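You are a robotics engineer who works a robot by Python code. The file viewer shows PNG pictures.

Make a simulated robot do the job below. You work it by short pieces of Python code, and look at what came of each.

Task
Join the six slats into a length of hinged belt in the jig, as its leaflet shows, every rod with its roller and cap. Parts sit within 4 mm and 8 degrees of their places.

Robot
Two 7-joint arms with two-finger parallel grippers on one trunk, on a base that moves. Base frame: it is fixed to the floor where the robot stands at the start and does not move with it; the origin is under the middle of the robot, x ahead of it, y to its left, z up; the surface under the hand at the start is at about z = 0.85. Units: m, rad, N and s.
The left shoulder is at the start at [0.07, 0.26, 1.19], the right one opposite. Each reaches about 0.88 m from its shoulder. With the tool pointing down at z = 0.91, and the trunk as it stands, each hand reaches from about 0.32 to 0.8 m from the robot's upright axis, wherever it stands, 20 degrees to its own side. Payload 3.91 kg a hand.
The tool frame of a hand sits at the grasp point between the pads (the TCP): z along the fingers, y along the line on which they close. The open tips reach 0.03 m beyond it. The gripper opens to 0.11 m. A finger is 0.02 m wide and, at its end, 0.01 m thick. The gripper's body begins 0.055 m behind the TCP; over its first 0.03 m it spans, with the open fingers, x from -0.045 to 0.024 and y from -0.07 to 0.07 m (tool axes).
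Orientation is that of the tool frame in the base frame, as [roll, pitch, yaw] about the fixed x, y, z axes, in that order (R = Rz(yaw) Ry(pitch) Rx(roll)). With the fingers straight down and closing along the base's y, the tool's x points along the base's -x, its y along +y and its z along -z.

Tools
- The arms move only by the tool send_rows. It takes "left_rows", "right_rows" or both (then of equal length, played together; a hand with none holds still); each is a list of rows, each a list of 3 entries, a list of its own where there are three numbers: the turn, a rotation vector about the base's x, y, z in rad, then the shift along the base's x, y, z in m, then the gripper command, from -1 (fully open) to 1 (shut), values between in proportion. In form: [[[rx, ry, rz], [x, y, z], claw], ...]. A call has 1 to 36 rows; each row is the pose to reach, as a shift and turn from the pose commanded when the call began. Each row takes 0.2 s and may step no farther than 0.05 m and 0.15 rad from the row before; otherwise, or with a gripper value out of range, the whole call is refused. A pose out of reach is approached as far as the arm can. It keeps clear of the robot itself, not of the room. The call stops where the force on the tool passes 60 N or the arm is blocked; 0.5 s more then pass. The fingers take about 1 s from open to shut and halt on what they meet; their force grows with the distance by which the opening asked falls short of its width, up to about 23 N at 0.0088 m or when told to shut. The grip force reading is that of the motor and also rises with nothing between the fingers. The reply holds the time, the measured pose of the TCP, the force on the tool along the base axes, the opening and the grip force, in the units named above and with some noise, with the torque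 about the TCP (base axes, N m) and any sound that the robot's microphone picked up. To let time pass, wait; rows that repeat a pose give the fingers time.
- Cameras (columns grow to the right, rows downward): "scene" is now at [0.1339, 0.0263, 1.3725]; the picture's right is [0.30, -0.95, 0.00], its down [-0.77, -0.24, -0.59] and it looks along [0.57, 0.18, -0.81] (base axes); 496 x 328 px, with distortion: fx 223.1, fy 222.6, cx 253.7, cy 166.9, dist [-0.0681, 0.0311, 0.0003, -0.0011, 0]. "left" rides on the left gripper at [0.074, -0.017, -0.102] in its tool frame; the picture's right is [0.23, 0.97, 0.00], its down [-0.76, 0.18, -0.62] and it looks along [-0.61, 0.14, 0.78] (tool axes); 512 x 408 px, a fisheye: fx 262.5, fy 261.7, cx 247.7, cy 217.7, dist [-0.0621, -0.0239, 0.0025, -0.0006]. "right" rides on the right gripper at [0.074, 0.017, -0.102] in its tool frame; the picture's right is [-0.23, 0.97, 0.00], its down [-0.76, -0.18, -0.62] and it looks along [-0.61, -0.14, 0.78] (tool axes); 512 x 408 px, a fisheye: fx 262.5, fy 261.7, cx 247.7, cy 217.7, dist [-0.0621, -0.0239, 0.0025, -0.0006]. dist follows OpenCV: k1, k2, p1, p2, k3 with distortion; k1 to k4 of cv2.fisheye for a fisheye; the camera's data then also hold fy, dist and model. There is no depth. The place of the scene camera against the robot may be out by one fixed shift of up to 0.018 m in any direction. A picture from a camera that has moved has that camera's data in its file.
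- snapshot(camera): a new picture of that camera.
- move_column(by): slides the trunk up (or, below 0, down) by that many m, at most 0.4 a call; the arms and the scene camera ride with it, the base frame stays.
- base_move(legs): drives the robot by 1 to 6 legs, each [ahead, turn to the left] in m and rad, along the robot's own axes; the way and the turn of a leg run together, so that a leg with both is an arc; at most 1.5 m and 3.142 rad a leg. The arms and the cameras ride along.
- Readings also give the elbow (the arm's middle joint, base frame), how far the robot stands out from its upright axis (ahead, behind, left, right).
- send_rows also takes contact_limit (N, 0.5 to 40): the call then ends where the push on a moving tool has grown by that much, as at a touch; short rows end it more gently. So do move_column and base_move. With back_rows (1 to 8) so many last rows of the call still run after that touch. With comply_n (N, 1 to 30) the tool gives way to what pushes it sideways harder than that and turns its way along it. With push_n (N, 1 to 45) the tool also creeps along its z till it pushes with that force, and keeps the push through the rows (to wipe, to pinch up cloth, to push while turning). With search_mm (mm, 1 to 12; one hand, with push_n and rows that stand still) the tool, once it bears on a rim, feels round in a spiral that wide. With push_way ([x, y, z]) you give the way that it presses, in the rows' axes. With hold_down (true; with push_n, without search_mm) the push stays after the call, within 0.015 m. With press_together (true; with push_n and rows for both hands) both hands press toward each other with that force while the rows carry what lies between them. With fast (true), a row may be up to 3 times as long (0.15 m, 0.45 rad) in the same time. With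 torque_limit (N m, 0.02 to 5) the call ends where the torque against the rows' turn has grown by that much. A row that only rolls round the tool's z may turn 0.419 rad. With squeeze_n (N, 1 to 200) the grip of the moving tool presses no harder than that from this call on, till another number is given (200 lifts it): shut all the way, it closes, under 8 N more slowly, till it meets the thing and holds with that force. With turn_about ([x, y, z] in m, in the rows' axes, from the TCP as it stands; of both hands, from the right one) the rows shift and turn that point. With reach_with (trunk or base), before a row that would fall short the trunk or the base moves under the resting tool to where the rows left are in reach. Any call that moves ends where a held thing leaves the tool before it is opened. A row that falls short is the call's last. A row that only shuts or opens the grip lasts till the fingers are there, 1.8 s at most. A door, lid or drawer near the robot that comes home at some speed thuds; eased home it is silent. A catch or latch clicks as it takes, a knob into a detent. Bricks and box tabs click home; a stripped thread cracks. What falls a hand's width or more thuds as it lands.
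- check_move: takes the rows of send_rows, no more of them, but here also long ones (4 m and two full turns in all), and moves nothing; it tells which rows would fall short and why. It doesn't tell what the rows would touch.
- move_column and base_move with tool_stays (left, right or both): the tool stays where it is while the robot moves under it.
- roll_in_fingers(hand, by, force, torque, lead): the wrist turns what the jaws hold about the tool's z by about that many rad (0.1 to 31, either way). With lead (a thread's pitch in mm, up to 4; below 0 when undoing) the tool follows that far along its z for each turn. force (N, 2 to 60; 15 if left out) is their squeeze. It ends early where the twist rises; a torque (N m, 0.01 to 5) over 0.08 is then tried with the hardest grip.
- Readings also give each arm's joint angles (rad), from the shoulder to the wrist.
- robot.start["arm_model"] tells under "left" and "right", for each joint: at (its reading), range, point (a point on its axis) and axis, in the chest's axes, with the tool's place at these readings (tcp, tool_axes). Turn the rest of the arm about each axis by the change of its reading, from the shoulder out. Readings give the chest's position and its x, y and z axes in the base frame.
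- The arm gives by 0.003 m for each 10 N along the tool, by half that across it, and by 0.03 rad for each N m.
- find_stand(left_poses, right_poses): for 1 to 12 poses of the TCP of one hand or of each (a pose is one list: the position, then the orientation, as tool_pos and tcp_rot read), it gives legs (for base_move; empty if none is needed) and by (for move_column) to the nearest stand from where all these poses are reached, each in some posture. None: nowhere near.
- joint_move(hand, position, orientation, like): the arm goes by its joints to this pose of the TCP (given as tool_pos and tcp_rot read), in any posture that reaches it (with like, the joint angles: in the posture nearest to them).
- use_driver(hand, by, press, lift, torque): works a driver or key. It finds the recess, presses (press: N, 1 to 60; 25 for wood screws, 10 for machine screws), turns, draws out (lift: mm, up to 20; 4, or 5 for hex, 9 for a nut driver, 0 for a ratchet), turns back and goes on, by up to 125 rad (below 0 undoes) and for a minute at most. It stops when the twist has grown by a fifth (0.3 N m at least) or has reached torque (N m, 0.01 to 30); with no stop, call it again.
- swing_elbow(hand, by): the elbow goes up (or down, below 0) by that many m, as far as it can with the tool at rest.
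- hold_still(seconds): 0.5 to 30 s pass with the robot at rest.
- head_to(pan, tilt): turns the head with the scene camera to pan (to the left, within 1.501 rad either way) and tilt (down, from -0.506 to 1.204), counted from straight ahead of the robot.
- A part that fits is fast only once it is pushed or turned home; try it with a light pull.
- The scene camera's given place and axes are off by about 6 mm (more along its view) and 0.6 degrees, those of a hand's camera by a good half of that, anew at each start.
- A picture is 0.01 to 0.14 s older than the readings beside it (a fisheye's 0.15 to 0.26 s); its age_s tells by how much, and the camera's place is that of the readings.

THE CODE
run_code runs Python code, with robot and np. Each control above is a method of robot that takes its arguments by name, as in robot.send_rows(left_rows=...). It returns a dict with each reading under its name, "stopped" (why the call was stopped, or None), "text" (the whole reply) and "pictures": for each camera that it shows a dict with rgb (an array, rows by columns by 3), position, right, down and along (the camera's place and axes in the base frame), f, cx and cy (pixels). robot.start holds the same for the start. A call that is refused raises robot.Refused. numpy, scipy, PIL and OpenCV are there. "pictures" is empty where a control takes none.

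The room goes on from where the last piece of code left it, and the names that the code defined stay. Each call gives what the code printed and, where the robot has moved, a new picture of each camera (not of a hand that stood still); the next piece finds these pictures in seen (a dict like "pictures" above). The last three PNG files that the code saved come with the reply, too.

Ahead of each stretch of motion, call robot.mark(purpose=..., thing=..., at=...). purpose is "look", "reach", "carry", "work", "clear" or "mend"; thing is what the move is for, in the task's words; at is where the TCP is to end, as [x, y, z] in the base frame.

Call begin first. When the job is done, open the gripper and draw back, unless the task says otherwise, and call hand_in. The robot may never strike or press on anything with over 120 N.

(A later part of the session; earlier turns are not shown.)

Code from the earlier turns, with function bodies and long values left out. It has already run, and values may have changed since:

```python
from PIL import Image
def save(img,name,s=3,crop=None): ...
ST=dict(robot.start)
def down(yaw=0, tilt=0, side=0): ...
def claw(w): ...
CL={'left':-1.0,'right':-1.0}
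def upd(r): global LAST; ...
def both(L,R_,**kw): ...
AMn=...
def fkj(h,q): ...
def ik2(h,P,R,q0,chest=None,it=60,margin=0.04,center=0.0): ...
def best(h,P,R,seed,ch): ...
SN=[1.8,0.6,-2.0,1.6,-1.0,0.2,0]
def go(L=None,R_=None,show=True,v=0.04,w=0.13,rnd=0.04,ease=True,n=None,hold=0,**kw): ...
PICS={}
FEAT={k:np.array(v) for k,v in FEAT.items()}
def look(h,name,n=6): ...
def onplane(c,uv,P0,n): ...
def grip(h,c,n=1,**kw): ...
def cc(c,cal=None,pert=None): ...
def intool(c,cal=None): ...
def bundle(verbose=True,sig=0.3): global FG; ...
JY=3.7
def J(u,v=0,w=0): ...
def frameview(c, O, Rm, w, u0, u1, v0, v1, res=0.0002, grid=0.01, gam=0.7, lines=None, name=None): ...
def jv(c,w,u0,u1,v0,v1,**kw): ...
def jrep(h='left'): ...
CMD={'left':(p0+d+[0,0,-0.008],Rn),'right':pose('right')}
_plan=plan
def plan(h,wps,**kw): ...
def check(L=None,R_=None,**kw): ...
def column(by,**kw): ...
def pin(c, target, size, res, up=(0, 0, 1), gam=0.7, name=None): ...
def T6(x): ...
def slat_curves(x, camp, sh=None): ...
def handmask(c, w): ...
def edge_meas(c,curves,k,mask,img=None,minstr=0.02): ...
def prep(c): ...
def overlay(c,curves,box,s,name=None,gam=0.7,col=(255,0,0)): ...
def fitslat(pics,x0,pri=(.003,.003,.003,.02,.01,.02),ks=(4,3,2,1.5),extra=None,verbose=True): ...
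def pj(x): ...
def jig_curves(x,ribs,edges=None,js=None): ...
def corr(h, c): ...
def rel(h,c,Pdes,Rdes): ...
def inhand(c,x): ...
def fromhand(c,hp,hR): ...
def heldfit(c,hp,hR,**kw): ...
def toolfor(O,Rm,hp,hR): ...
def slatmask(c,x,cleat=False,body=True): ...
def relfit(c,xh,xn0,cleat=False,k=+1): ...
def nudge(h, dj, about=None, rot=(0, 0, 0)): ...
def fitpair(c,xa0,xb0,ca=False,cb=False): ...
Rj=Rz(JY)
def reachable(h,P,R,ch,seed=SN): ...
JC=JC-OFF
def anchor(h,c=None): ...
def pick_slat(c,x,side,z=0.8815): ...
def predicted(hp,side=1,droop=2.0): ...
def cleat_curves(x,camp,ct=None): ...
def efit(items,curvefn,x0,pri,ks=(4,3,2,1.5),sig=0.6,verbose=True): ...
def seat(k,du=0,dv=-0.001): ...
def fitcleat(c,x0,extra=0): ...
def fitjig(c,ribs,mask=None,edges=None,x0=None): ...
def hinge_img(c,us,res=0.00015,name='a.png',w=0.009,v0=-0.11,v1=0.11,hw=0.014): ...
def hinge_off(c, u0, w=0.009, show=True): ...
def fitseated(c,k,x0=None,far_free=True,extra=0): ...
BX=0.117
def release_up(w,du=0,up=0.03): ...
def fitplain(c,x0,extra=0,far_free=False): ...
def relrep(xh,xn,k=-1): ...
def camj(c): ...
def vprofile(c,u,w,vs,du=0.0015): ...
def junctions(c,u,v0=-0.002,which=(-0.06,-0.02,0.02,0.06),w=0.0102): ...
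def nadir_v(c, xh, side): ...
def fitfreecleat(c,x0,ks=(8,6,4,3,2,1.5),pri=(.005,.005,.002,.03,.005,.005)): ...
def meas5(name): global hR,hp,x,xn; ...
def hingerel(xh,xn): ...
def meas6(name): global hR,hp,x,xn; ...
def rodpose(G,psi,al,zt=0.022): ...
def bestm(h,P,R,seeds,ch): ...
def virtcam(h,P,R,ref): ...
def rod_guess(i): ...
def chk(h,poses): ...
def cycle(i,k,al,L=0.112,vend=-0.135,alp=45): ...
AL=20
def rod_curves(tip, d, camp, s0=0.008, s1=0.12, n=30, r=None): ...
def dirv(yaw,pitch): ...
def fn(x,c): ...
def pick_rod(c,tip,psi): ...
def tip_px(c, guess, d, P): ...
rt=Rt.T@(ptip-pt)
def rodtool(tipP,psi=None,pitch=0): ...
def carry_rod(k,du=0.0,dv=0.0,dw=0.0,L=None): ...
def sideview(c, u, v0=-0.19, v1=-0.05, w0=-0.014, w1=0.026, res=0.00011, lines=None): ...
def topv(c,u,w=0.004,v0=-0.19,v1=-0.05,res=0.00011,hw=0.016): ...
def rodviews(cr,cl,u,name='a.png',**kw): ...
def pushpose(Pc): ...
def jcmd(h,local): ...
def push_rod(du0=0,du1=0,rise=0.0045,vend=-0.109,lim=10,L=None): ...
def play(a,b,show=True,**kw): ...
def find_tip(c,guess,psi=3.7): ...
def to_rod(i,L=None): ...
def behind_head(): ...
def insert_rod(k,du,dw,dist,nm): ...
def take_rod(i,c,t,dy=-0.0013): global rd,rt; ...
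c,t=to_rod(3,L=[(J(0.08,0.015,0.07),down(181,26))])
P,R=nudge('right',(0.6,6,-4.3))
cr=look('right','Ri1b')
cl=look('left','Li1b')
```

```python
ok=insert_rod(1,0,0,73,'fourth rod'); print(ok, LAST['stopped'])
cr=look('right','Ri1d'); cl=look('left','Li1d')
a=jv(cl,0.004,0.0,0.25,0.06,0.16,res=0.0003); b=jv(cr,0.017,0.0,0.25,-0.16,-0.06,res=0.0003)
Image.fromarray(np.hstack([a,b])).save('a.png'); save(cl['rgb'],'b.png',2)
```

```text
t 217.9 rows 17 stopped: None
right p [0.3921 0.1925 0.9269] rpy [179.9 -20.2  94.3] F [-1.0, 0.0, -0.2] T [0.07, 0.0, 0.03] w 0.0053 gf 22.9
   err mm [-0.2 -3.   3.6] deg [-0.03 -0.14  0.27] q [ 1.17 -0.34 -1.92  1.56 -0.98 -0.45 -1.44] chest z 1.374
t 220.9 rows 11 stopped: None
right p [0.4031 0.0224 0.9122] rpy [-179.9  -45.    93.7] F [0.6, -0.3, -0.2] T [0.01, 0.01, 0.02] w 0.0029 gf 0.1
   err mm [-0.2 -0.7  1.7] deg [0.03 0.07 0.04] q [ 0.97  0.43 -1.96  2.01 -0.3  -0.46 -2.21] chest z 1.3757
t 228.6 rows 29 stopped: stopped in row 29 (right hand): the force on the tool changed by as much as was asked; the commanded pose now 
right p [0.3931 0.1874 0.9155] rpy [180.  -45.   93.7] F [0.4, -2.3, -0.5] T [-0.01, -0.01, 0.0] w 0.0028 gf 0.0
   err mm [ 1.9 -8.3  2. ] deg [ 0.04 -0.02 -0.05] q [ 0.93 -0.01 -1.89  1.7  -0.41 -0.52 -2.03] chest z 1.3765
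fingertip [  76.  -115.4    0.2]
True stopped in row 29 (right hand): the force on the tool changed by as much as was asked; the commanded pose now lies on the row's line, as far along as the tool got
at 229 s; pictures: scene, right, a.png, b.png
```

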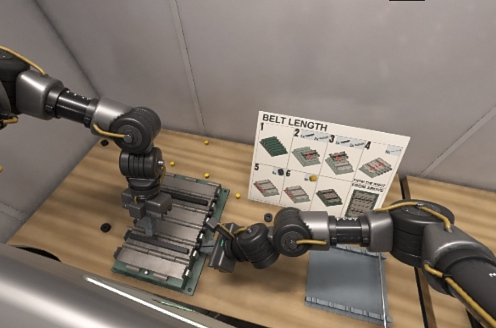

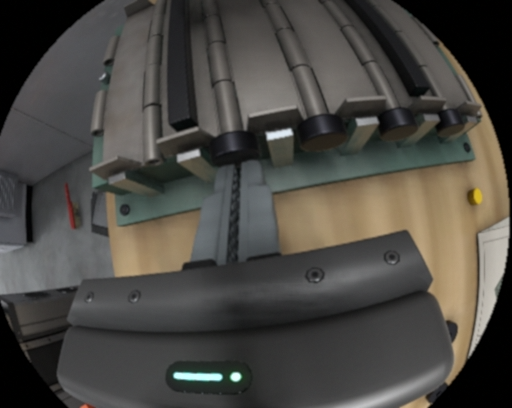

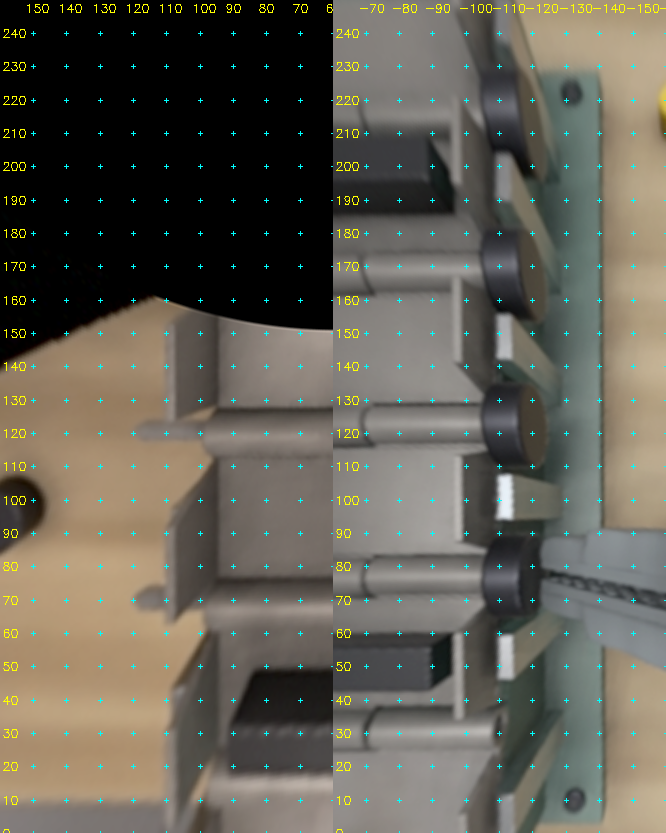

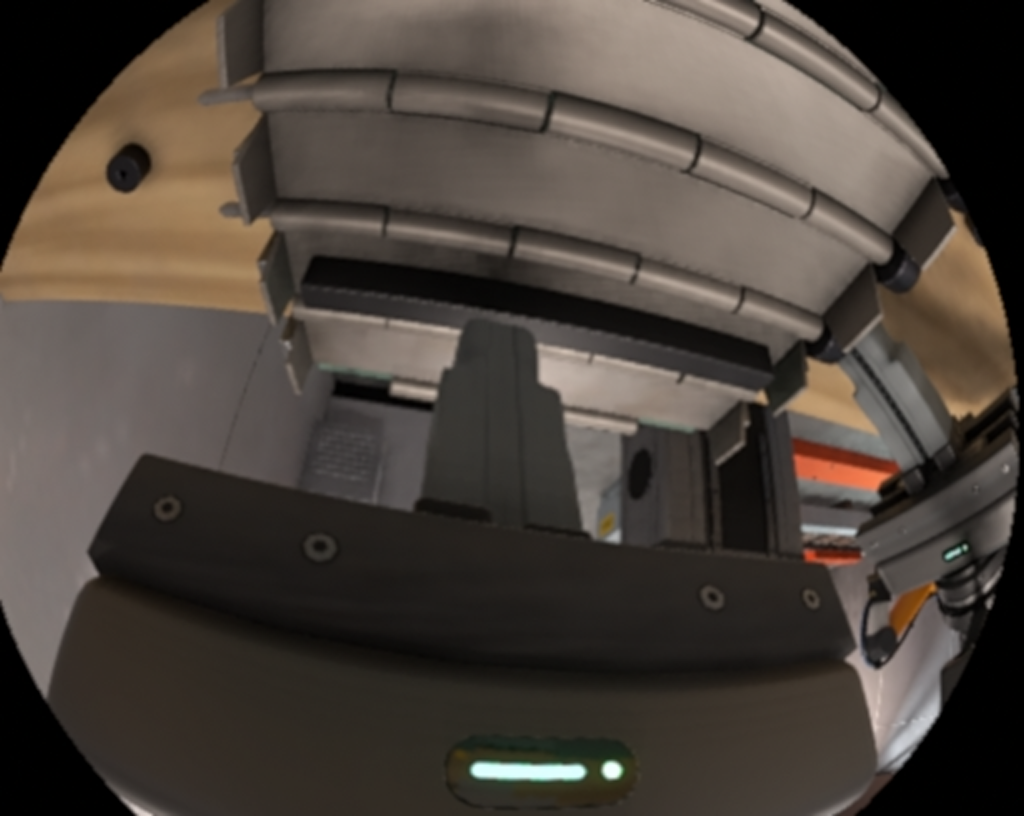

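```python
anchor('right')
c,t=to_rod(4); anchor('right',c)
```

```text
15 rows: every row is in reach
t 232.1 rows 17 stopped: None
right p [ 0.4608 -0.2885  0.918 ] rpy [-179.8  -19.9    3.9] F [-0.3, 0.9, -0.6] T [-0.02, -0.01, 0.0] w 0.0224 gf 0.1
   err mm [ 0.7 -2.  -4.2] deg [0.19 0.07 0.27] q [ 1.17  0.88 -2.06  2.27 -0.82 -1.01 -0.55] chest z 1.3762
tip [ 0.563  -0.2777  0.8715] [0.6 2.2 0. ]
at 232 s; pictures: scene, right
```

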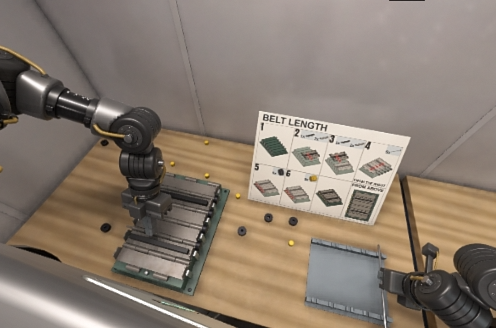

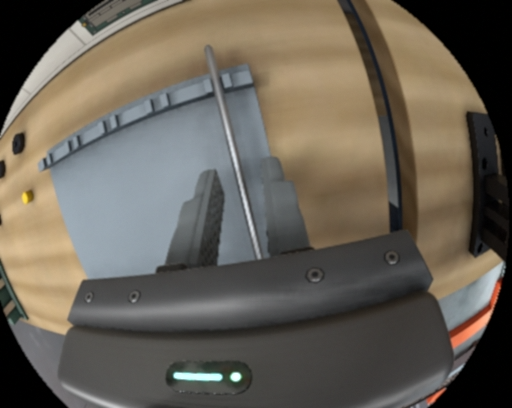

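```python
take_rod(4,c,t)
if 0.004<ST['right_grip_width']<0.0065 and 0.048<rt[2]<0.0585:
    robot.mark(purpose='carry',thing='fifth rod, to the first hinge',at=rodtool(J(0.025,-0.113,0.004))[0].tolist())
    carry_rod(0,du=0,dv=0.003,dw=-0.002)
    cr=look('right','Ri0a'); cl=look('left','Li0a'); rodviews(cr,cl,0.025)
jv(PICS['Ri1d'],0.008,0.005,0.095,-0.115,0.105,res=0.00018,name='b.png');
```

```text
t 233.1 rows 4 stopped: None
right p [ 0.4589 -0.2825  0.8946] rpy [-179.9  -19.9    4. ] F [-0.4, 0.0, 0.1] T [0.01, 0.05, -0.02] w 0.0177 gf 0.0
   err mm [-1.7  2.2  2.4] deg [0.13 0.13 0.36] q [ 1.1   0.86 -2.05  2.21 -0.73 -1.03 -0.65] chest z 1.3762
t 233.9 stopped None
right p [ 0.4591 -0.2851  0.8955] rpy [179.6 -19.9   4.1] F [0.5, -8.9, 2.6] T [-0.21, 0.08, -0.02] w 0.0051 gf 22.6
tip in hand [89.38   -1.6564 58.9455]
at 234 s; pictures: scene, right, b.png
```

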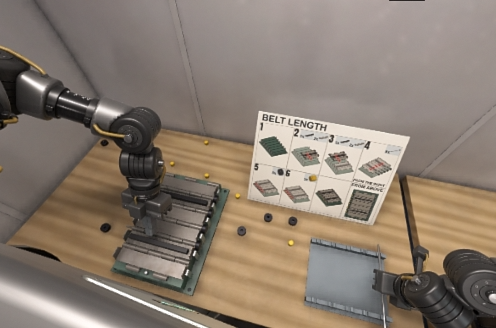

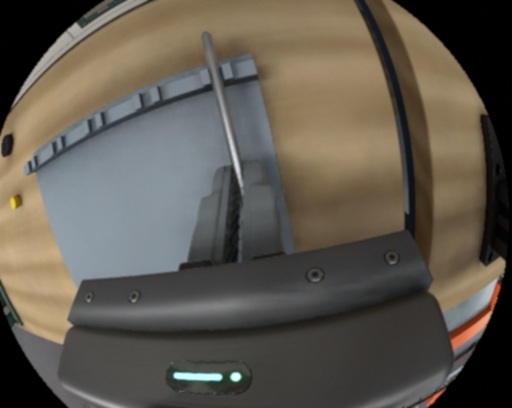

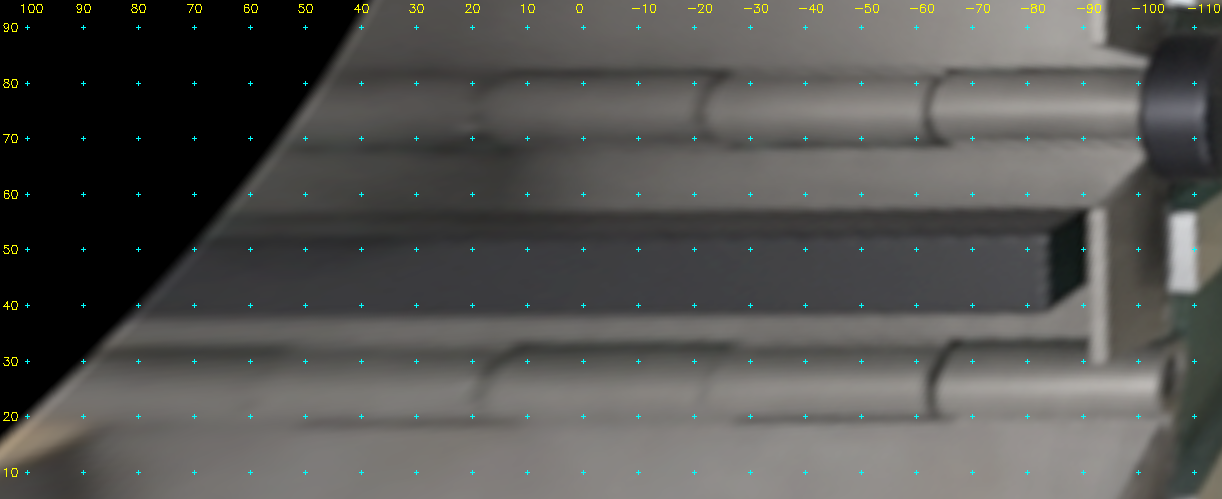

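```python
robot.mark(purpose='carry',thing='fifth rod, to the first hinge',at=rodtool(J(0.025,-0.113,0.004))[0].tolist())
Pp,Rp=rodtool(J(0.025,-0.113,0.002)); p,R=CMD['right']; mid=(p+Pp)/2; mid[2]=0.96
q=p+[0,-0.0025,0]
wr=[(q+[0,0,0.05],R),(mid,down(228,-AL)),(Pp+[0,-0.02,0.012],Rp),(Pp,Rp)]
if check(R_=wr):
    tr=[(q,R,1.0)]+_plan('right',wr,p0=q,R0=R,c0=1.0,rnd=0.02,w=0.14); tr+=[tr[-1]]*3
    play(None,tr)
    cr=look('right','Ri0a'); cl=look('left','Li0a'); rodviews(cr,cl,0.025)
```

```text
16 rows: every row is in reach
t 237.8 rows 19 stopped: None
right p [0.3477 0.114  0.9324] rpy [-179.7  -19.9   93.7] F [-0.5, -0.1, -0.7] T [0.07, 0.03, -0.02] w 0.005 gf 23.2
   err mm [-0.3  3.4  4.6] deg [-0.03  0.25 -0.  ] q [ 1.16 -0.21 -1.97  1.91 -1.04 -0.62 -1.24] chest z 1.3757
cam R [  48.0907 -179.6204  149.7984] cam L [185.0206  24.7915 132.2021]
at 238 s; pictures: scene, right, a.png
```

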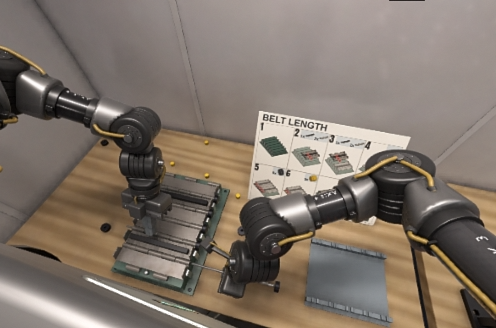

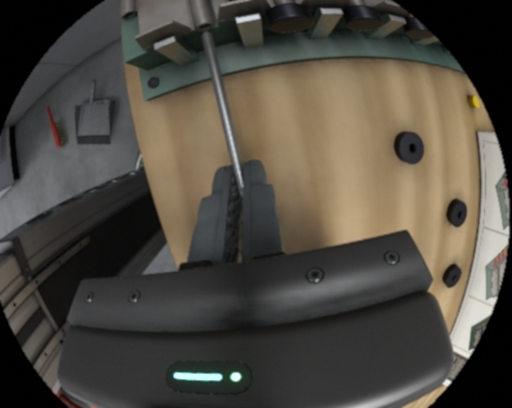

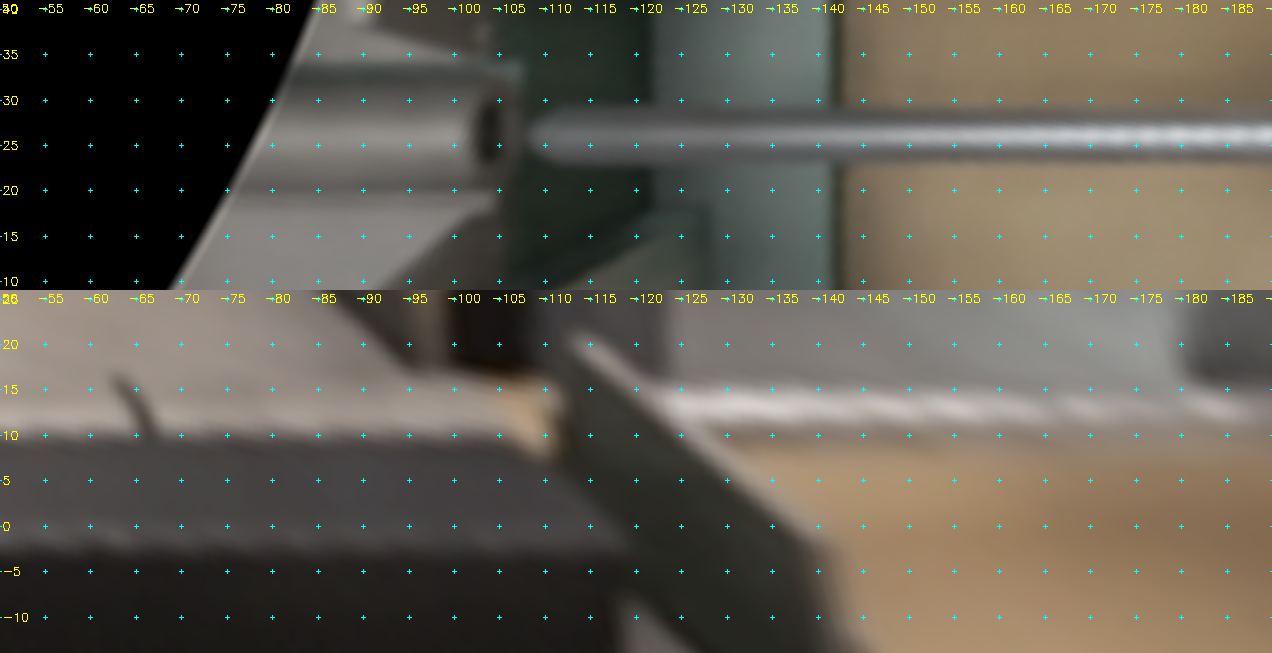

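```python
P,R=nudge('right',(-0.3,3,-4.1)); go(R_=[(P,R)],v=0.004,hold=2)
cr=look('right','Ri0b'); cl=look('left','Li0b'); rodviews(cr,cl,0.025)
```

```text
t 238.9 rows 5 stopped: None
right p [0.3455 0.1175 0.9277] rpy [-179.7  -19.9   93.6] F [-0.8, -0.4, -0.6] T [0.04, 0.03, -0.01] w 0.005 gf 23.1
   err mm [-2.   3.9  4. ] deg [-0.03  0.25 -0.12] q [ 1.15 -0.22 -1.98  1.89 -1.04 -0.63 -1.25] chest z 1.3757
cam R [  45.1866 -176.4326  146.2937] cam L [185.0212  24.7904 132.2026]
at 239 s; pictures: scene, right, a.png
```

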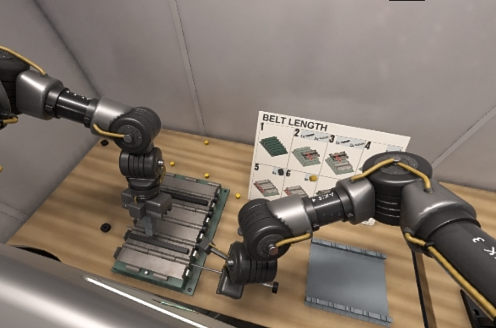

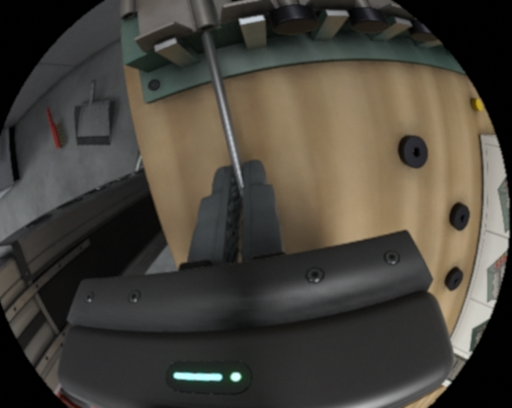

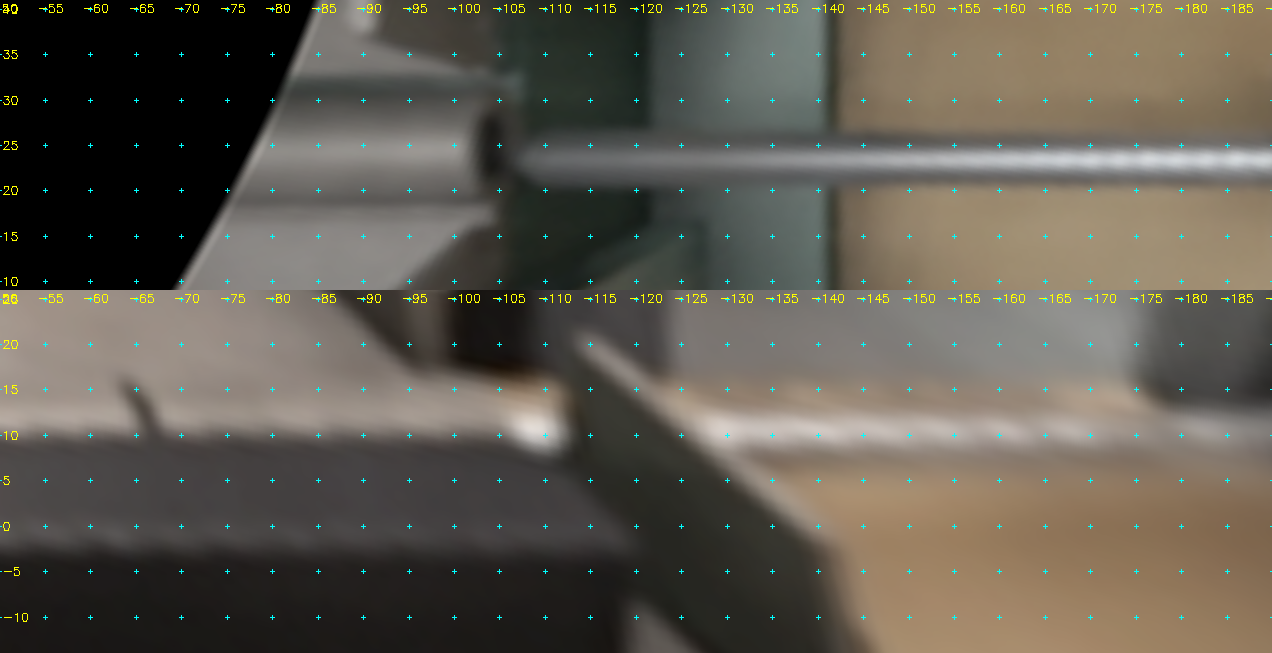

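```python
ok=insert_rod(0,1.4,-0.1,72,'fifth rod'); print(ok, LAST['stopped'])
cr=look('right','Ri0d'); cl=look('left','Li0d')
a=jv(cl,0.004,-0.02,0.25,0.06,0.16,res=0.0003); b=jv(cr,0.017,-0.02,0.25,-0.16,-0.06,res=0.0003)
Image.fromarray(np.hstack([a,b])).save('a.png'); save(cl['rgb'],'b.png',2)
```

```text
t 242.5 rows 16 stopped: None
right p [0.3436 0.189  0.9282] rpy [-179.8  -19.6   93.9] F [-0.8, -1.1, -2.9] T [0.03, -0.02, 0.02] w 0.005 gf 22.8
   err mm [-0.6  3.5  4.6] deg [-0.31  0.17  0.09] q [ 1.07 -0.37 -1.89  1.64 -1.1  -0.58 -1.34] chest z 1.3772
t 245.6 rows 11 stopped: None
right p [0.3512 0.0164 0.9139] rpy [179.7 -45.   93.8] F [0.2, -0.2, 1.0] T [-0.01, -0.02, 0.03] w 0.0034 gf 0.0
   err mm [-4.1  1.4  4.3] deg [ 0.05 -0.18 -0.09] q [ 0.8   0.48 -1.87  2.1  -0.33 -0.6  -2.33] chest z 1.3772
t 253.3 rows 30 stopped: stopped in row 30 (right hand): the force on the tool changed by as much as was asked; the commanded pose now 
right p [0.342 0.184 0.917] rpy [179.8 -44.8  94. ] F [0.6, -2.0, -0.8] T [0.0, -0.04, -0.02] w 0.0035 gf 0.2
   err mm [-0.8 -8.6  4.4] deg [-0.18 -0.16  0.18] q [ 0.79  0.01 -1.82  1.79 -0.46 -0.68 -2.11] chest z 1.377
fingertip [  24.7 -115.6    1.6]
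True stopped in row 30 (right hand): the force on the tool changed by as much as was asked; the commanded pose now lies on the row's line, as far along as the tool got
at 253 s; pictures: scene, right, a.png, b.png
```

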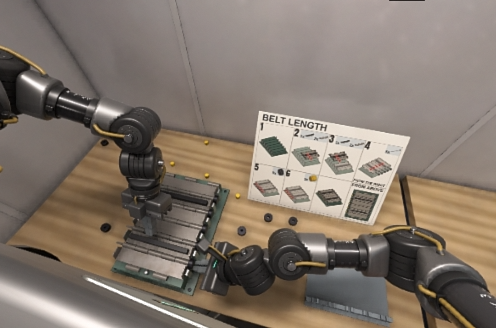

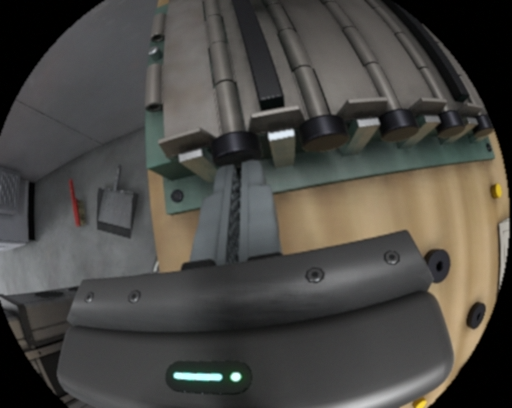

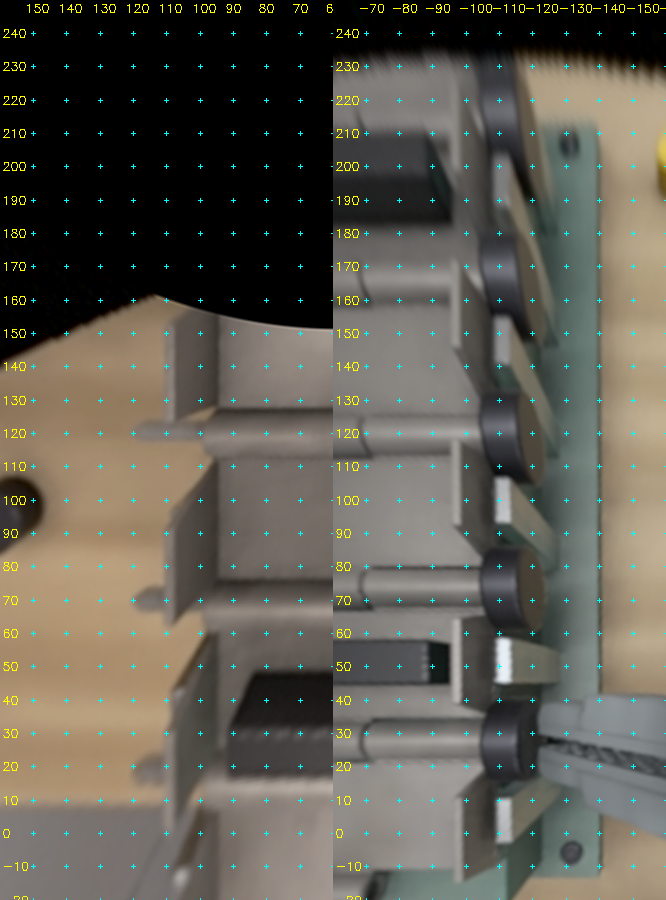

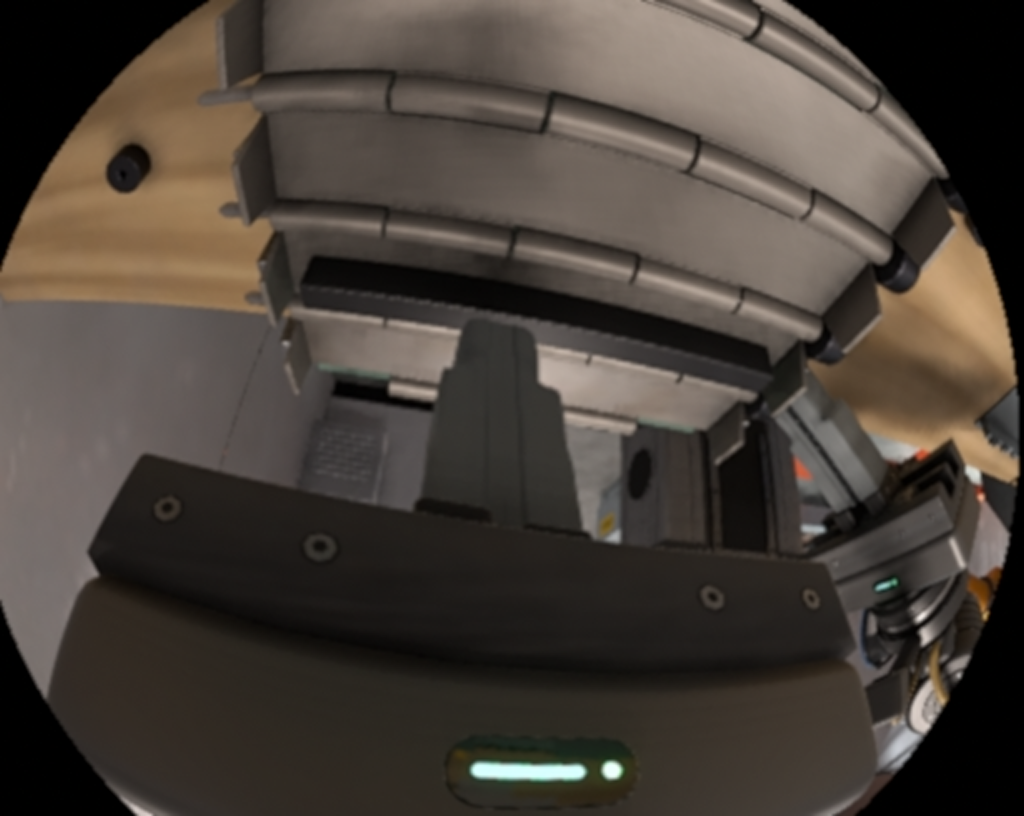

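```python
anchor('right')
print(AMn['left']['rng'].T, SN); print({k:v for k,v in ST.items() if 'joint' in k or 'elbow' in k or 'chest' in k}); print(FEAT)
cs=look('scene','S_rods'); save(cs['rgb'],'a.png',3)
```

```text
[[-1.1519 -0.4014 -2.5656  0.0349 -1.4661 -2.0071 -3.002 ]
 [ 2.9671  2.5656  2.5656  2.5133  1.4661  2.0071  3.002 ]] [1.8, 0.6, -2.0, 1.6, -1.0, 0.2, 0]
{'left_joint angles': [1.445, 0.906, -2.103, 2.169, -1.229, 0.014, -0.344], 'left_elbow': [0.4325, 0.5408, 1.3271], 'right_joint angles': [0.789, 0.009, -1.82, 1.791, -0.459, -0.681, -2.114], 'right_elbow': [0.4508, -0.237, 1.1014], 'chest position': [0.1164, -0.0013, 1.377], 'chest axes': [[1.0, 0.0015, 0.0], [-0.0015, 1.0, 0.0007], [0.0, -0.0007, 1.0]], "right joints allow a turn about the tool's z of": [3.665, -1.396], "left joints allow a turn about the tool's z of": [2.618, -3.316]}
{'r1': array([0.4851, 0.1265, 0.8543]), 'r2': array([0.5532, 0.0599, 0.8545]), 'r3': array([ 0.5651, -0.0191,  0.8546]), 'r4': array([0.3599, 0.5435, 0.8545]), 'c1': array([ 0.4931, -0.0279,  0.856 ]), 'c2': array([0.5977, 0.18  , 0.8561]), 'c3': array([0.6415, 0.3167, 0.8561]), 'c4': array([0.651 , 0.4647, 0.8561]), 'c5': array([0.7902, 0.3869, 0.8561]), 'r5': array([0.6553, 0.7954, 0.8545])}
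at 253 s; pictures: a.png
```

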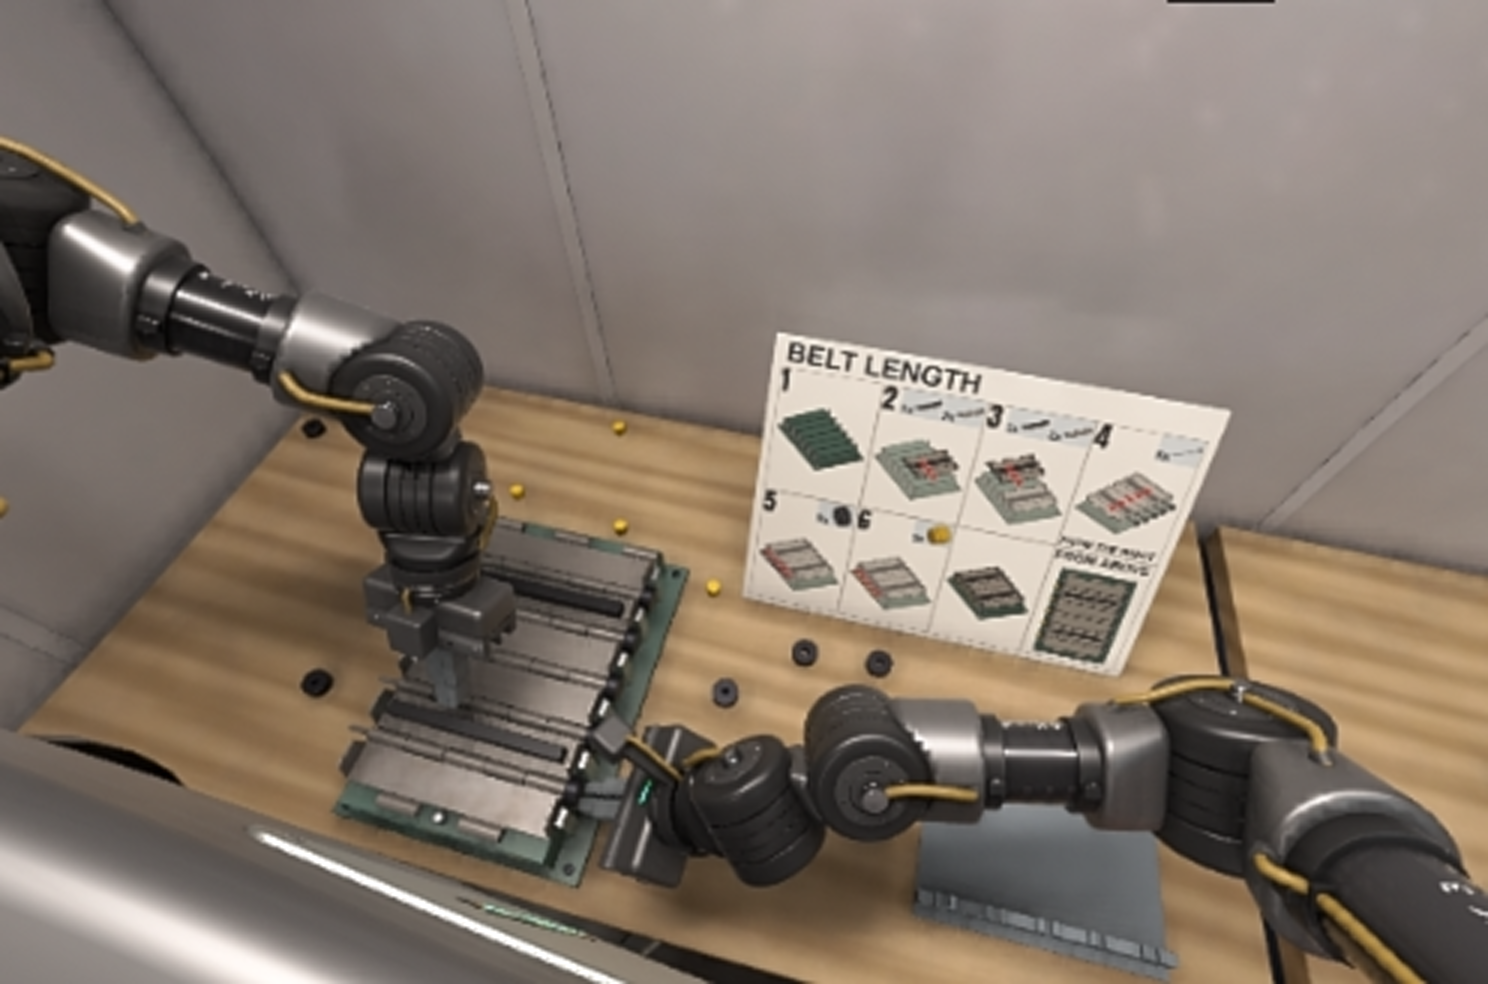

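```python
ZG=0.0205
def pickpose(P,psi,al): R=down(psi+180,-al); return np.array(P)-ZG*R[:,2],R
def placepose(P,al): R=down(JY-90,90-al); return np.array(P)-ZG*R[:,2],R
def bq(P,R,z,h='left'):
    b=best(h,P,R,SN,[BX,0,z]); return '%s m%.2f q7 %.1f q6 %.1f q5 %.1f'%('ok ' if b[0]<0.002 else '%3.0f'%(b[0]*1000),-b[1],b[2][6],b[2][5],b[2][4])
for al in (35,45):
  print('al',al)
  for z in (1.22,1.29,1.376):
    print(' z',z)
    for k in (0,2,4): print('  place',k,bq(*placepose(J(0.025+0.05*k,0.12,0.004),al),z))
    for n,ps in dict(r1=(0,25),r2=(0,25),r3=(-20,20),r4=(-30,0,-90),r5=(45,75),c1=(-20,20),c2=(20,35),c3=(-115,115),c4=(-75,),c5=(0,)).items():
        print('  ',n,' | '.join('%d: '%p+bq(*pickpose(FEAT[n],p,al),z) for p in ps))
```

```text
al 35
 z 1.22
  place 0 ok  m0.54 q7 0.2 q6 0.8 q5 -0.9
  place 2 ok  m0.62 q7 0.3 q6 0.8 q5 -0.8
  place 4 ok  m0.57 q7 0.3 q6 1.0 q5 -0.8
   r1 0:  26 m0.04 q7 1.4 q6 -0.9 q5 -1.4 | 25:  25 m0.04 q7 1.6 q6 -0.5 q5 -1.4
   r2 0: ok  m0.12 q7 1.0 q6 -0.7 q5 -1.3 | 25: ok  m0.04 q7 1.3 q6 -0.4 q5 -1.4
   r3 -20: ok  m0.22 q7 0.3 q6 -0.8 q5 -1.1 | 20:  26 m0.04 q7 1.0 q6 -0.4 q5 -1.4
   r4 -30: ok  m0.42 q7 -2.2 q6 0.1 q5 -0.6 | 0: ok  m0.23 q7 -1.8 q6 -0.3 q5 -0.8 | -90: ok  m0.05 q7 -3.0 q6 0.7 q5 -0.5
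   r5 45: ok  m0.74 q7 -1.0 q6 -0.2 q5 -0.7 | 75: ok  m0.55 q7 -0.4 q6 -0.3 q5 -0.9
   c1 -20:   8 m0.04 q7 0.7 q6 -0.8 q5 -1.4 | 20:  72 m0.04 q7 1.2 q6 -0.4 q5 -1.4
   c2 20: ok  m0.13 q7 1.0 q6 -0.7 q5 -1.3 | 35: ok  m0.12 q7 1.2 q6 -0.5 q5 -1.3
   c3 -115: ok  m0.13 q7 -2.9 q6 0.8 q5 -0.8 | 115: ok  m0.05 q7 1.5 q6 0.3 q5 -1.4
   c4 -75: ok  m0.45 q7 -2.6 q6 0.6 q5 -0.8
   c5 0: ok  m0.72 q7 -1.1 q6 -0.4 q5 -0.8
 z 1.29
  place 0 ok  m0.48 q7 0.2 q6 0.8 q5 -0.5
  place 2 ok  m0.68 q7 0.3 q6 0.9 q5 -0.6
  place 4 ok  m0.72 q7 0.3 q6 1.0 q5 -0.7
   r1 0:  29 m0.04 q7 1.2 q6 -0.9 q5 -1.4 | 25:  23 m0.04 q7 1.6 q6 -0.6 q5 -1.4
   r2 0: ok  m0.10 q7 0.8 q6 -0.9 q5 -1.4 | 25: ok  m0.04 q7 1.2 q6 -0.5 q5 -1.4
   r3 -20: ok  m0.29 q7 -0.0 q6 -1.0 q5 -1.2 | 20:  21 m0.04 q7 0.9 q6 -0.6 q5 -1.4
   r4 -30: ok  m0.20 q7 -2.2 q6 0.1 q5 -0.1 | 0: ok  m0.04 q7 -1.9 q6 -0.3 q5 0.3 | -90: ok  m0.04 q7 -3.0 q6 0.7 q5 -0.4
   r5 45: ok  m0.74 q7 -0.9 q6 -0.1 q5 -0.5 | 75: ok  m0.52 q7 -0.4 q6 -0.2 q5 -0.8
   c1 -20: ok  m0.06 q7 0.6 q6 -0.9 q5 -1.4 | 20:  68 m0.04 q7 1.1 q6 -0.6 q5 -1.4
   c2 20: ok  m0.13 q7 0.9 q6 -0.8 q5 -1.3 | 35: ok  m0.09 q7 1.1 q6 -0.6 q5 -1.4
   c3 -115: ok  m0.12 q7 -2.9 q6 0.8 q5 -0.7 | 115: ok  m0.05 q7 1.4 q6 0.2 q5 -1.4
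   c4 -75: ok  m0.45 q7 -2.6 q6 0.7 q5 -0.6
   c5 0: ok  m0.88 q7 -1.2 q6 -0.4 q5 -0.6
 z 1.376
  place 0 ok  m0.50 q7 0.2 q6 0.8 q5 -0.1
  place 2 ok  m0.70 q7 0.3 q6 0.9 q5 -0.4
  place 4 ok  m0.77 q7 0.2 q6 1.0 q5 -0.6
   r1 0: ok  m0.04 q7 -0.4 q6 -1.6 q5 -1.4 | 25:  20 m0.04 q7 1.3 q6 -0.8 q5 -1.4
   r2 0: ok  m0.26 q7 0.4 q6 -1.0 q5 -1.2 | 25: ok  m0.05 q7 1.0 q6 -0.7 q5 -1.4
   r3 -20: ok  m0.53 q7 -0.8 q6 -1.1 q5 -0.7 | 20: ok  m0.04 q7 0.7 q6 -0.8 q5 -1.4
   r4 -30: ok  m0.11 q7 -2.1 q6 0.1 q5 0.5 | 0: ok  m0.07 q7 -1.8 q6 -0.4 q5 0.8 | -90: ok  m0.06 q7 -2.9 q6 0.7 q5 -0.2
   r5 45: ok  m0.29 q7 -0.8 q6 0.2 q5 -0.3 | 75:  23 m0.04 q7 0.1 q6 0.4 q5 -0.5
   c1 -20: ok  m0.39 q7 -0.4 q6 -1.3 q5 -1.1 | 20:  44 m0.04 q7 0.9 q6 -0.8 q5 -1.4
   c2 20: ok  m0.25 q7 0.6 q6 -0.9 q5 -1.2 | 35: ok  m0.13 q7 0.9 q6 -0.8 q5 -1.3
   c3 -115: ok  m0.22 q7 2.7 q6 0.7 q5 -1.2 | 115: ok  m0.06 q7 1.2 q6 0.1 q5 -1.4
   c4 -75: ok  m0.47 q7 -2.5 q6 0.8 q5 -0.4
   c5 0: ok  m0.89 q7 -1.3 q6 -0.4 q5 -0.4
al 45
 z 1.22
  place 0 ok  m0.42 q7 0.2 q6 0.6 q5 -1.0
  place 2 ok  m0.50 q7 0.4 q6 0.6 q5 -1.0
  place 4 ok  m0.52 q7 0.4 q6 0.7 q5 -0.9
   r1 0:  76 m0.04 q7 1.4 q6 -0.9 q5 -1.4 | 25:  78 m0.04 q7 1.6 q6 -0.5 q5 -1.4
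   r2 0:  27 m0.04 q7 1.2 q6 -0.8 q5 -1.4 | 25:  53 m0.04 q7 1.3 q6 -0.5 q5 -1.4
   r3 -20: ok  m0.11 q7 0.6 q6 -1.0 q5 -1.4 | 20:  72 m0.04 q7 1.0 q6 -0.5 q5 -1.4
   r4 -30: ok  m0.35 q7 -2.3 q6 0.3 q5 -0.5 | 0: ok  m0.16 q7 -2.0 q6 -0.2 q5 -0.0 | -90: ok  m0.04 q7 -3.0 q6 0.9 q5 -0.4
   r5 45: ok  m0.72 q7 -0.9 q6 -0.4 q5 -0.4 | 75: ok  m0.61 q7 -0.3 q6 -0.5 q5 -0.9
   c1 -20:  47 m0.04 q7 0.8 q6 -1.0 q5 -1.4 | 20: 121 m0.04 q7 1.2 q6 -0.5 q5 -1.4
   c2 20:  10 m0.04 q7 1.3 q6 -0.7 q5 -1.4 | 35: ok  m0.04 q7 1.5 q6 -0.5 q5 -1.4
   c3 -115: ok  m0.14 q7 -2.9 q6 1.0 q5 -0.7 | 115:  24 m0.04 q7 1.5 q6 0.4 q5 -1.4
   c4 -75: ok  m0.45 q7 -2.5 q6 0.8 q5 -0.7
   c5 0: ok  m0.90 q7 -1.2 q6 -0.6 q5 -0.5
 z 1.29
  place 0 ok  m0.52 q7 0.2 q6 0.5 q5 -0.7
  place 2 ok  m0.69 q7 0.3 q6 0.6 q5 -0.7
  place 4 ok  m0.64 q7 0.3 q6 0.7 q5 -0.8
   r1 0: ok  m0.13 q7 -1.0 q6 -1.8 q5 0.2 | 25:  75 m0.04 q7 1.5 q6 -0.6 q5 -1.4
   r2 0:  19 m0.04 q7 1.1 q6 -0.9 q5 -1.4 | 25:  50 m0.04 q7 1.2 q6 -0.6 q5 -1.4
   r3 -20: ok  m0.28 q7 -0.4 q6 -1.4 q5 -1.2 | 20:  65 m0.04 q7 0.9 q6 -0.7 q5 -1.4
   r4 -30: ok  m0.05 q7 -2.2 q6 0.3 q5 0.3 | 0: ok  m0.06 q7 -2.0 q6 -0.3 q5 0.9 | -90: ok  m0.04 q7 3.0 q6 0.8 q5 -0.9
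   r5 45: ok  m0.72 q7 -0.9 q6 -0.3 q5 -0.3 | 75: ok  m0.71 q7 -0.4 q6 -0.5 q5 -0.7
   c1 -20:  31 m0.04 q7 0.7 q6 -1.1 q5 -1.4 | 20: 115 m0.04 q7 1.1 q6 -0.7 q5 -1.4
   c2 20:  14 m0.04 q7 1.2 q6 -0.8 q5 -1.4 | 35:  11 m0.04 q7 1.4 q6 -0.6 q5 -1.4
   c3 -115: ok  m0.15 q7 -2.9 q6 1.1 q5 -0.5 | 115:  21 m0.04 q7 1.4 q6 0.3 q5 -1.4
   c4 -75: ok  m0.48 q7 -2.5 q6 0.9 q5 -0.5
   c5 0: ok  m0.90 q7 -1.3 q6 -0.6 q5 -0.3
 z 1.376
  place 0 ok  m0.50 q7 0.2 q6 0.6 q5 -0.3
  place 2 ok  m0.69 q7 0.3 q6 0.6 q5 -0.5
  place 4 ok  m0.78 q7 0.3 q6 0.8 q5 -0.7
   r1 0: ok  m0.29 q7 -0.5 q6 -1.7 q5 -0.4 | 25:  73 m0.04 q7 1.3 q6 -0.8 q5 -1.4
   r2 0: ok  m0.49 q7 -0.6 q6 -1.5 q5 -0.7 | 25:  29 m0.04 q7 1.1 q6 -0.8 q5 -1.4
   r3 -20: ok  m0.40 q7 -1.2 q6 -1.3 q5 -0.0 | 20:  34 m0.04 q7 0.7 q6 -1.0 q5 -1.4
   r4 -30: ok  m0.05 q7 -1.9 q6 0.2 q5 0.9 | 0: ok  m0.06 q7 -1.8 q6 -0.3 q5 1.2 | -90: ok  m0.14 q7 -2.8 q6 1.0 q5 -0.0
   r5 45: ok  m0.57 q7 -0.7 q6 -0.1 q5 -0.1 | 75: ok  m0.14 q7 -1.7 q6 -0.6 q5 -0.1
   c1 -20: ok  m0.27 q7 -1.0 q6 -1.5 q5 -0.1 | 20:  85 m0.04 q7 0.8 q6 -1.0 q5 -1.4
   c2 20: ok  m0.43 q7 -0.3 q6 -1.6 q5 -1.0 | 35: ok  m0.04 q7 1.2 q6 -0.7 q5 -1.4
   c3 -115: ok  m0.18 q7 -2.8 q6 1.2 q5 -0.3 | 115:  27 m0.04 q7 1.2 q6 0.3 q5 -1.4
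   c4 -75: ok  m0.54 q7 -2.5 q6 1.0 q5 -0.2
   c5 0: ok  m0.88 q7 -1.4 q6 -0.5 q5 -0.1
at 253 s; pictures: none, as the robot has not moved
```

```python
ALP=30
def boxpts(lo,hi,s=0.012):
    g=[np.linspace(a,b,max(2,int(np.ceil((b-a)/s))+1)) for a,b in zip(lo,hi)]
    P=np.stack(np.meshgrid(*g,indexing='ij'),-1).reshape(-1,3); e=(np.isclose(P,lo)|np.isclose(P,hi)).any(1); return P[e]
BODY=np.vstack([boxpts([-0.045,-0.07,-0.085],[0.024,0.07,-0.055]),boxpts([-0.05,-0.07,-0.125],[0.04,0.07,-0.085]),boxpts([-0.045,-0.045,-0.2],[0.045,0.045,-0.125])])
def handpts(h,c):
    w=(1-c)*0.055/2; s=-1 if h=='left' else 1
    f=np.vstack([boxpts([-0.0095,w,-0.055],[0.0095,w+0.012,0.03],0.008),boxpts([-0.0095,-w-0.012,-0.055],[0.0095,-w,0.03],0.008)])
    cam=boxpts([0.055,s*0.018-0.025,-0.14],[0.102,s*0.018+0.025,-0.09])
    return dict(finger=f,body=BODY,cam=cam)
def sdbox(P,lo,hi):
    d=np.maximum(np.array(lo)-P,P-np.array(hi)); return np.linalg.norm(np.maximum(d,0),axis=1)+np.minimum(d.max(1),0)
LF0=np.array([0.598,0.145,0.849]); le=np.array([0.022,-0.42,0]); le/=np.linalg.norm(le); ln=np.array([-le[1],le[0],0]); lu=ln*0.5+np.array([0,0,0.866]); LFR=np.stack([le,lu,np.cross(le,lu)],1)
def envd(P):
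    Q=(P-JC)@Rj
    j=np.min([sdbox(Q,[-0.035,-0.108,-0.06],[0.285,0.108,0.012]),sdbox(Q,[-0.02,-0.103,-0.06],[0.27,0.101,0.027]),sdbox(Q,[0.011,-0.117,-0.01],[0.239,0.126,0.018]),sdbox(Q,[-0.04,-0.13,-0.06],[0.29,0.13,-0.044])],0)
    return dict(table=P[:,2]-0.849,jig=j,leaflet=sdbox((P-LF0)@LFR,[0,0,-0.004],[0.43,0.31,0.004]),wall=np.minimum(0.85-P[:,1],0.83-P[:,0]))
def armpts(h,q):
    p,r,J_,pts=fkj(h,q); return pts@np.array(ST['chest axes'])+np.array(ST['chest position'])
def clear(L=None,R_=None,tr=None,verbose=True,**kw):
    a,b=both(L,R_,**kw) if tr is None else tr; n=len(a or b); T={'left':a or [(*CMD['left'],CL['left'])]*n,'right':b or [(*CMD['right'],CL['right'])]*n}
    out={}; q={h:np.array(ST[h+'_joint angles']) for h in T}; qs={h:[] for h in T}
    def put(k,v,i):
        if k not in out or v<out[k][0]: out[k]=(v,i)
    for i in range(n):
        W={}; A={}
        for h in T:
            p,R,c=T[h][i]; hp={k:p+v@R.T for k,v in handpts(h,c).items()}; W[h]=np.vstack(list(hp.values()))
            q[h],e,an,pts=ik2(h,p,R,q[h],center=0.15); qs[h].append(q[h]); A[h]=np.vstack([np.linspace(pts[3],pts[4],8),np.linspace(pts[4],pts[5],3),np.linspace(pts[5],pts[6],3)])
            if (a if h=='left' else b):
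                put(h+' ik',-(e+an*.25),i)
                for k,P in hp.items():
                    for o,d in envd(P).items(): put(h+' '+k+'-'+o,d.min(),i)
                for o,d in envd(A[h]).items(): put(h+' arm-'+o,d.min()-0.06,i)
        from scipy.spatial import cKDTree
        put('hand-hand',cKDTree(W['left']).query(W['right'])[0].min(),i)
        put('arm-arm',cKDTree(A['left']).query(A['right'])[0].min()-0.12,i)
        put('Lhand-Rarm',cKDTree(W['left']).query(A['right'])[0].min()-0.06,i); put('Rhand-Larm',cKDTree(W['right']).query(A['left'])[0].min()-0.06,i)
    if verbose:
        print(n,'rows; tight:',', '.join('%s %.0f@%d'%(k,v*1000,i) for k,(v,i) in out.items() if (v<0.03 and 'ik' not in k) or v<-0.002))
        for h,t in (('left',a),('right',b)):
            if t: Q=np.array(qs[h]); lo,hi=AMn[h]['rng'].T; print(' ',h,'q end',Q[-1].round(2),'min margin',np.minimum(Q-lo,hi-Q).min(0).round(2),'max step %.2f'%np.abs(np.diff(Q,axis=0)).max())
    return out
YM=0.0013
def partlocal(kind,al=None):
    a=np.radians(ALP if al is None else al); fw=np.array([np.cos(a),0,np.sin(a)]); up=np.array([np.sin(a),0,-np.cos(a)])
    return np.array([-0.0095,YM,0.030])+0.004*fw-(0.0012 if kind=='rol' else 0.003)*up, fw, up   # centre of the part's underside
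def pickpose(P,psi,kind='rol',al=None):
    al=ALP if al is None else al; R=down(psi+180,-al); return np.r_[P[:2],0.849]-R@partlocal(kind,al)[0],R
def placepose(P,kind='rol',al=None,loc=None):
    al=ALP if al is None else al; R=down(JY-90,90-al); return np.array(P)-R@(partlocal(kind,al)[0] if loc is None else loc),R
for n,ps in dict(r1=(-5,0,10),r2=(-45,-20,0),r3=(-45,-20,0),r4=(-45,-30,-15,0),r5=(30,45,60),c1=(-45,-20),c2=(10,20,35),c3=(-115,115),c4=(-75,-60),c5=(0,-20)).items():
    for p in ps:
        P,R=pickpose(FEAT[n],p,'rol' if n[0]=='r' else 'cap'); hp={k:P+v@R.T for k,v in handpts('left',claw(0.043 if n[0]=='r' else 0.03)).items()}
        s=', '.join('%s-%s %.0f'%(k,o,d.min()*1000) for k,Q in hp.items() for o,d in envd(Q).items() if d.min()<0.03 and (k,o)!=('finger','table'))
        print(n,p,bq(P,R,1.377),'|',s)
```

```text
r1 -5 ok  m0.16 q7 0.6 q6 -1.1 q5 -1.3 | body-jig 10
r1 0 ok  m0.07 q7 0.8 q6 -1.1 q5 -1.4 | body-jig 17
r1 10 ok  m0.06 q7 1.1 q6 -0.9 q5 -1.4 | body-jig 28
r2 -45 ok  m0.65 q7 -1.5 q6 -0.8 q5 -0.5 | finger-leaflet 14
r2 -20 ok  m0.64 q7 -0.7 q6 -1.1 q5 -0.8 | finger-leaflet 22
r2 0 ok  m0.28 q7 0.4 q6 -0.9 q5 -1.1 | 
r3 -45 ok  m0.66 q7 -1.3 q6 -0.8 q5 -0.6 | finger-leaflet 8
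r3 -20 ok  m0.49 q7 -0.6 q6 -1.0 q5 -0.9 | finger-leaflet 16
r3 0 ok  m0.24 q7 0.2 q6 -0.9 q5 -1.2 | finger-leaflet 25
r4 -45 ok  m0.28 q7 -2.3 q6 0.2 q5 0.1 | 
r4 -30 ok  m0.20 q7 -2.1 q6 0.0 q5 0.3 | 
r4 -15 ok  m0.14 q7 -1.9 q6 -0.2 q5 0.4 | 
r4 0 ok  m0.12 q7 -1.7 q6 -0.4 q5 0.5 | body-jig 23
r5 30   8 m0.06 q7 -0.6 q6 0.6 q5 0.0 | finger-wall 18, body-wall 2, cam-wall -0
r5 45 ok  m0.04 q7 -0.2 q6 0.4 q5 -0.1 | finger-wall 21, body-wall 17, cam-wall 0
r5 60   6 m0.04 q7 -0.1 q6 0.5 q5 -0.3 | finger-wall 26, cam-wall 4
c1 -45 ok  m0.62 q7 -1.2 q6 -1.0 q5 -0.7 | 
c1 -20 ok  m0.29 q7 -0.0 q6 -1.0 q5 -1.2 | 
c2 10 ok  m0.41 q7 0.0 q6 -1.0 q5 -1.1 | finger-jig 5, finger-leaflet 9, body-jig -11
c2 20 ok  m0.27 q7 0.5 q6 -0.9 q5 -1.1 | finger-jig 5, finger-leaflet 8, body-jig -3
c2 35 ok  m0.20 q7 0.8 q6 -0.7 q5 -1.3 | finger-jig 6, finger-leaflet 7, body-jig 12, body-leaflet 23
c3 -115 ok  m0.13 q7 2.9 q6 0.4 q5 -1.2 | finger-jig 15, body-jig 16
c3 115 ok  m0.11 q7 1.3 q6 0.1 q5 -1.4 | finger-jig 13, body-jig 7, body-leaflet 25
c4 -75 ok  m0.46 q7 -2.5 q6 0.6 q5 -0.5 | body-jig 27
c4 -60 ok  m0.68 q7 -2.3 q6 0.4 q5 -0.5 | body-jig 16
c5 0 ok  m0.89 q7 -1.3 q6 -0.3 q5 -0.5 | finger-wall 27, cam-wall 7
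c5 -20 ok  m0.86 q7 -1.6 q6 -0.0 q5 -0.5 | finger-wall 18, cam-wall -6
at 253 s; pictures: none, as the robot has not moved
```

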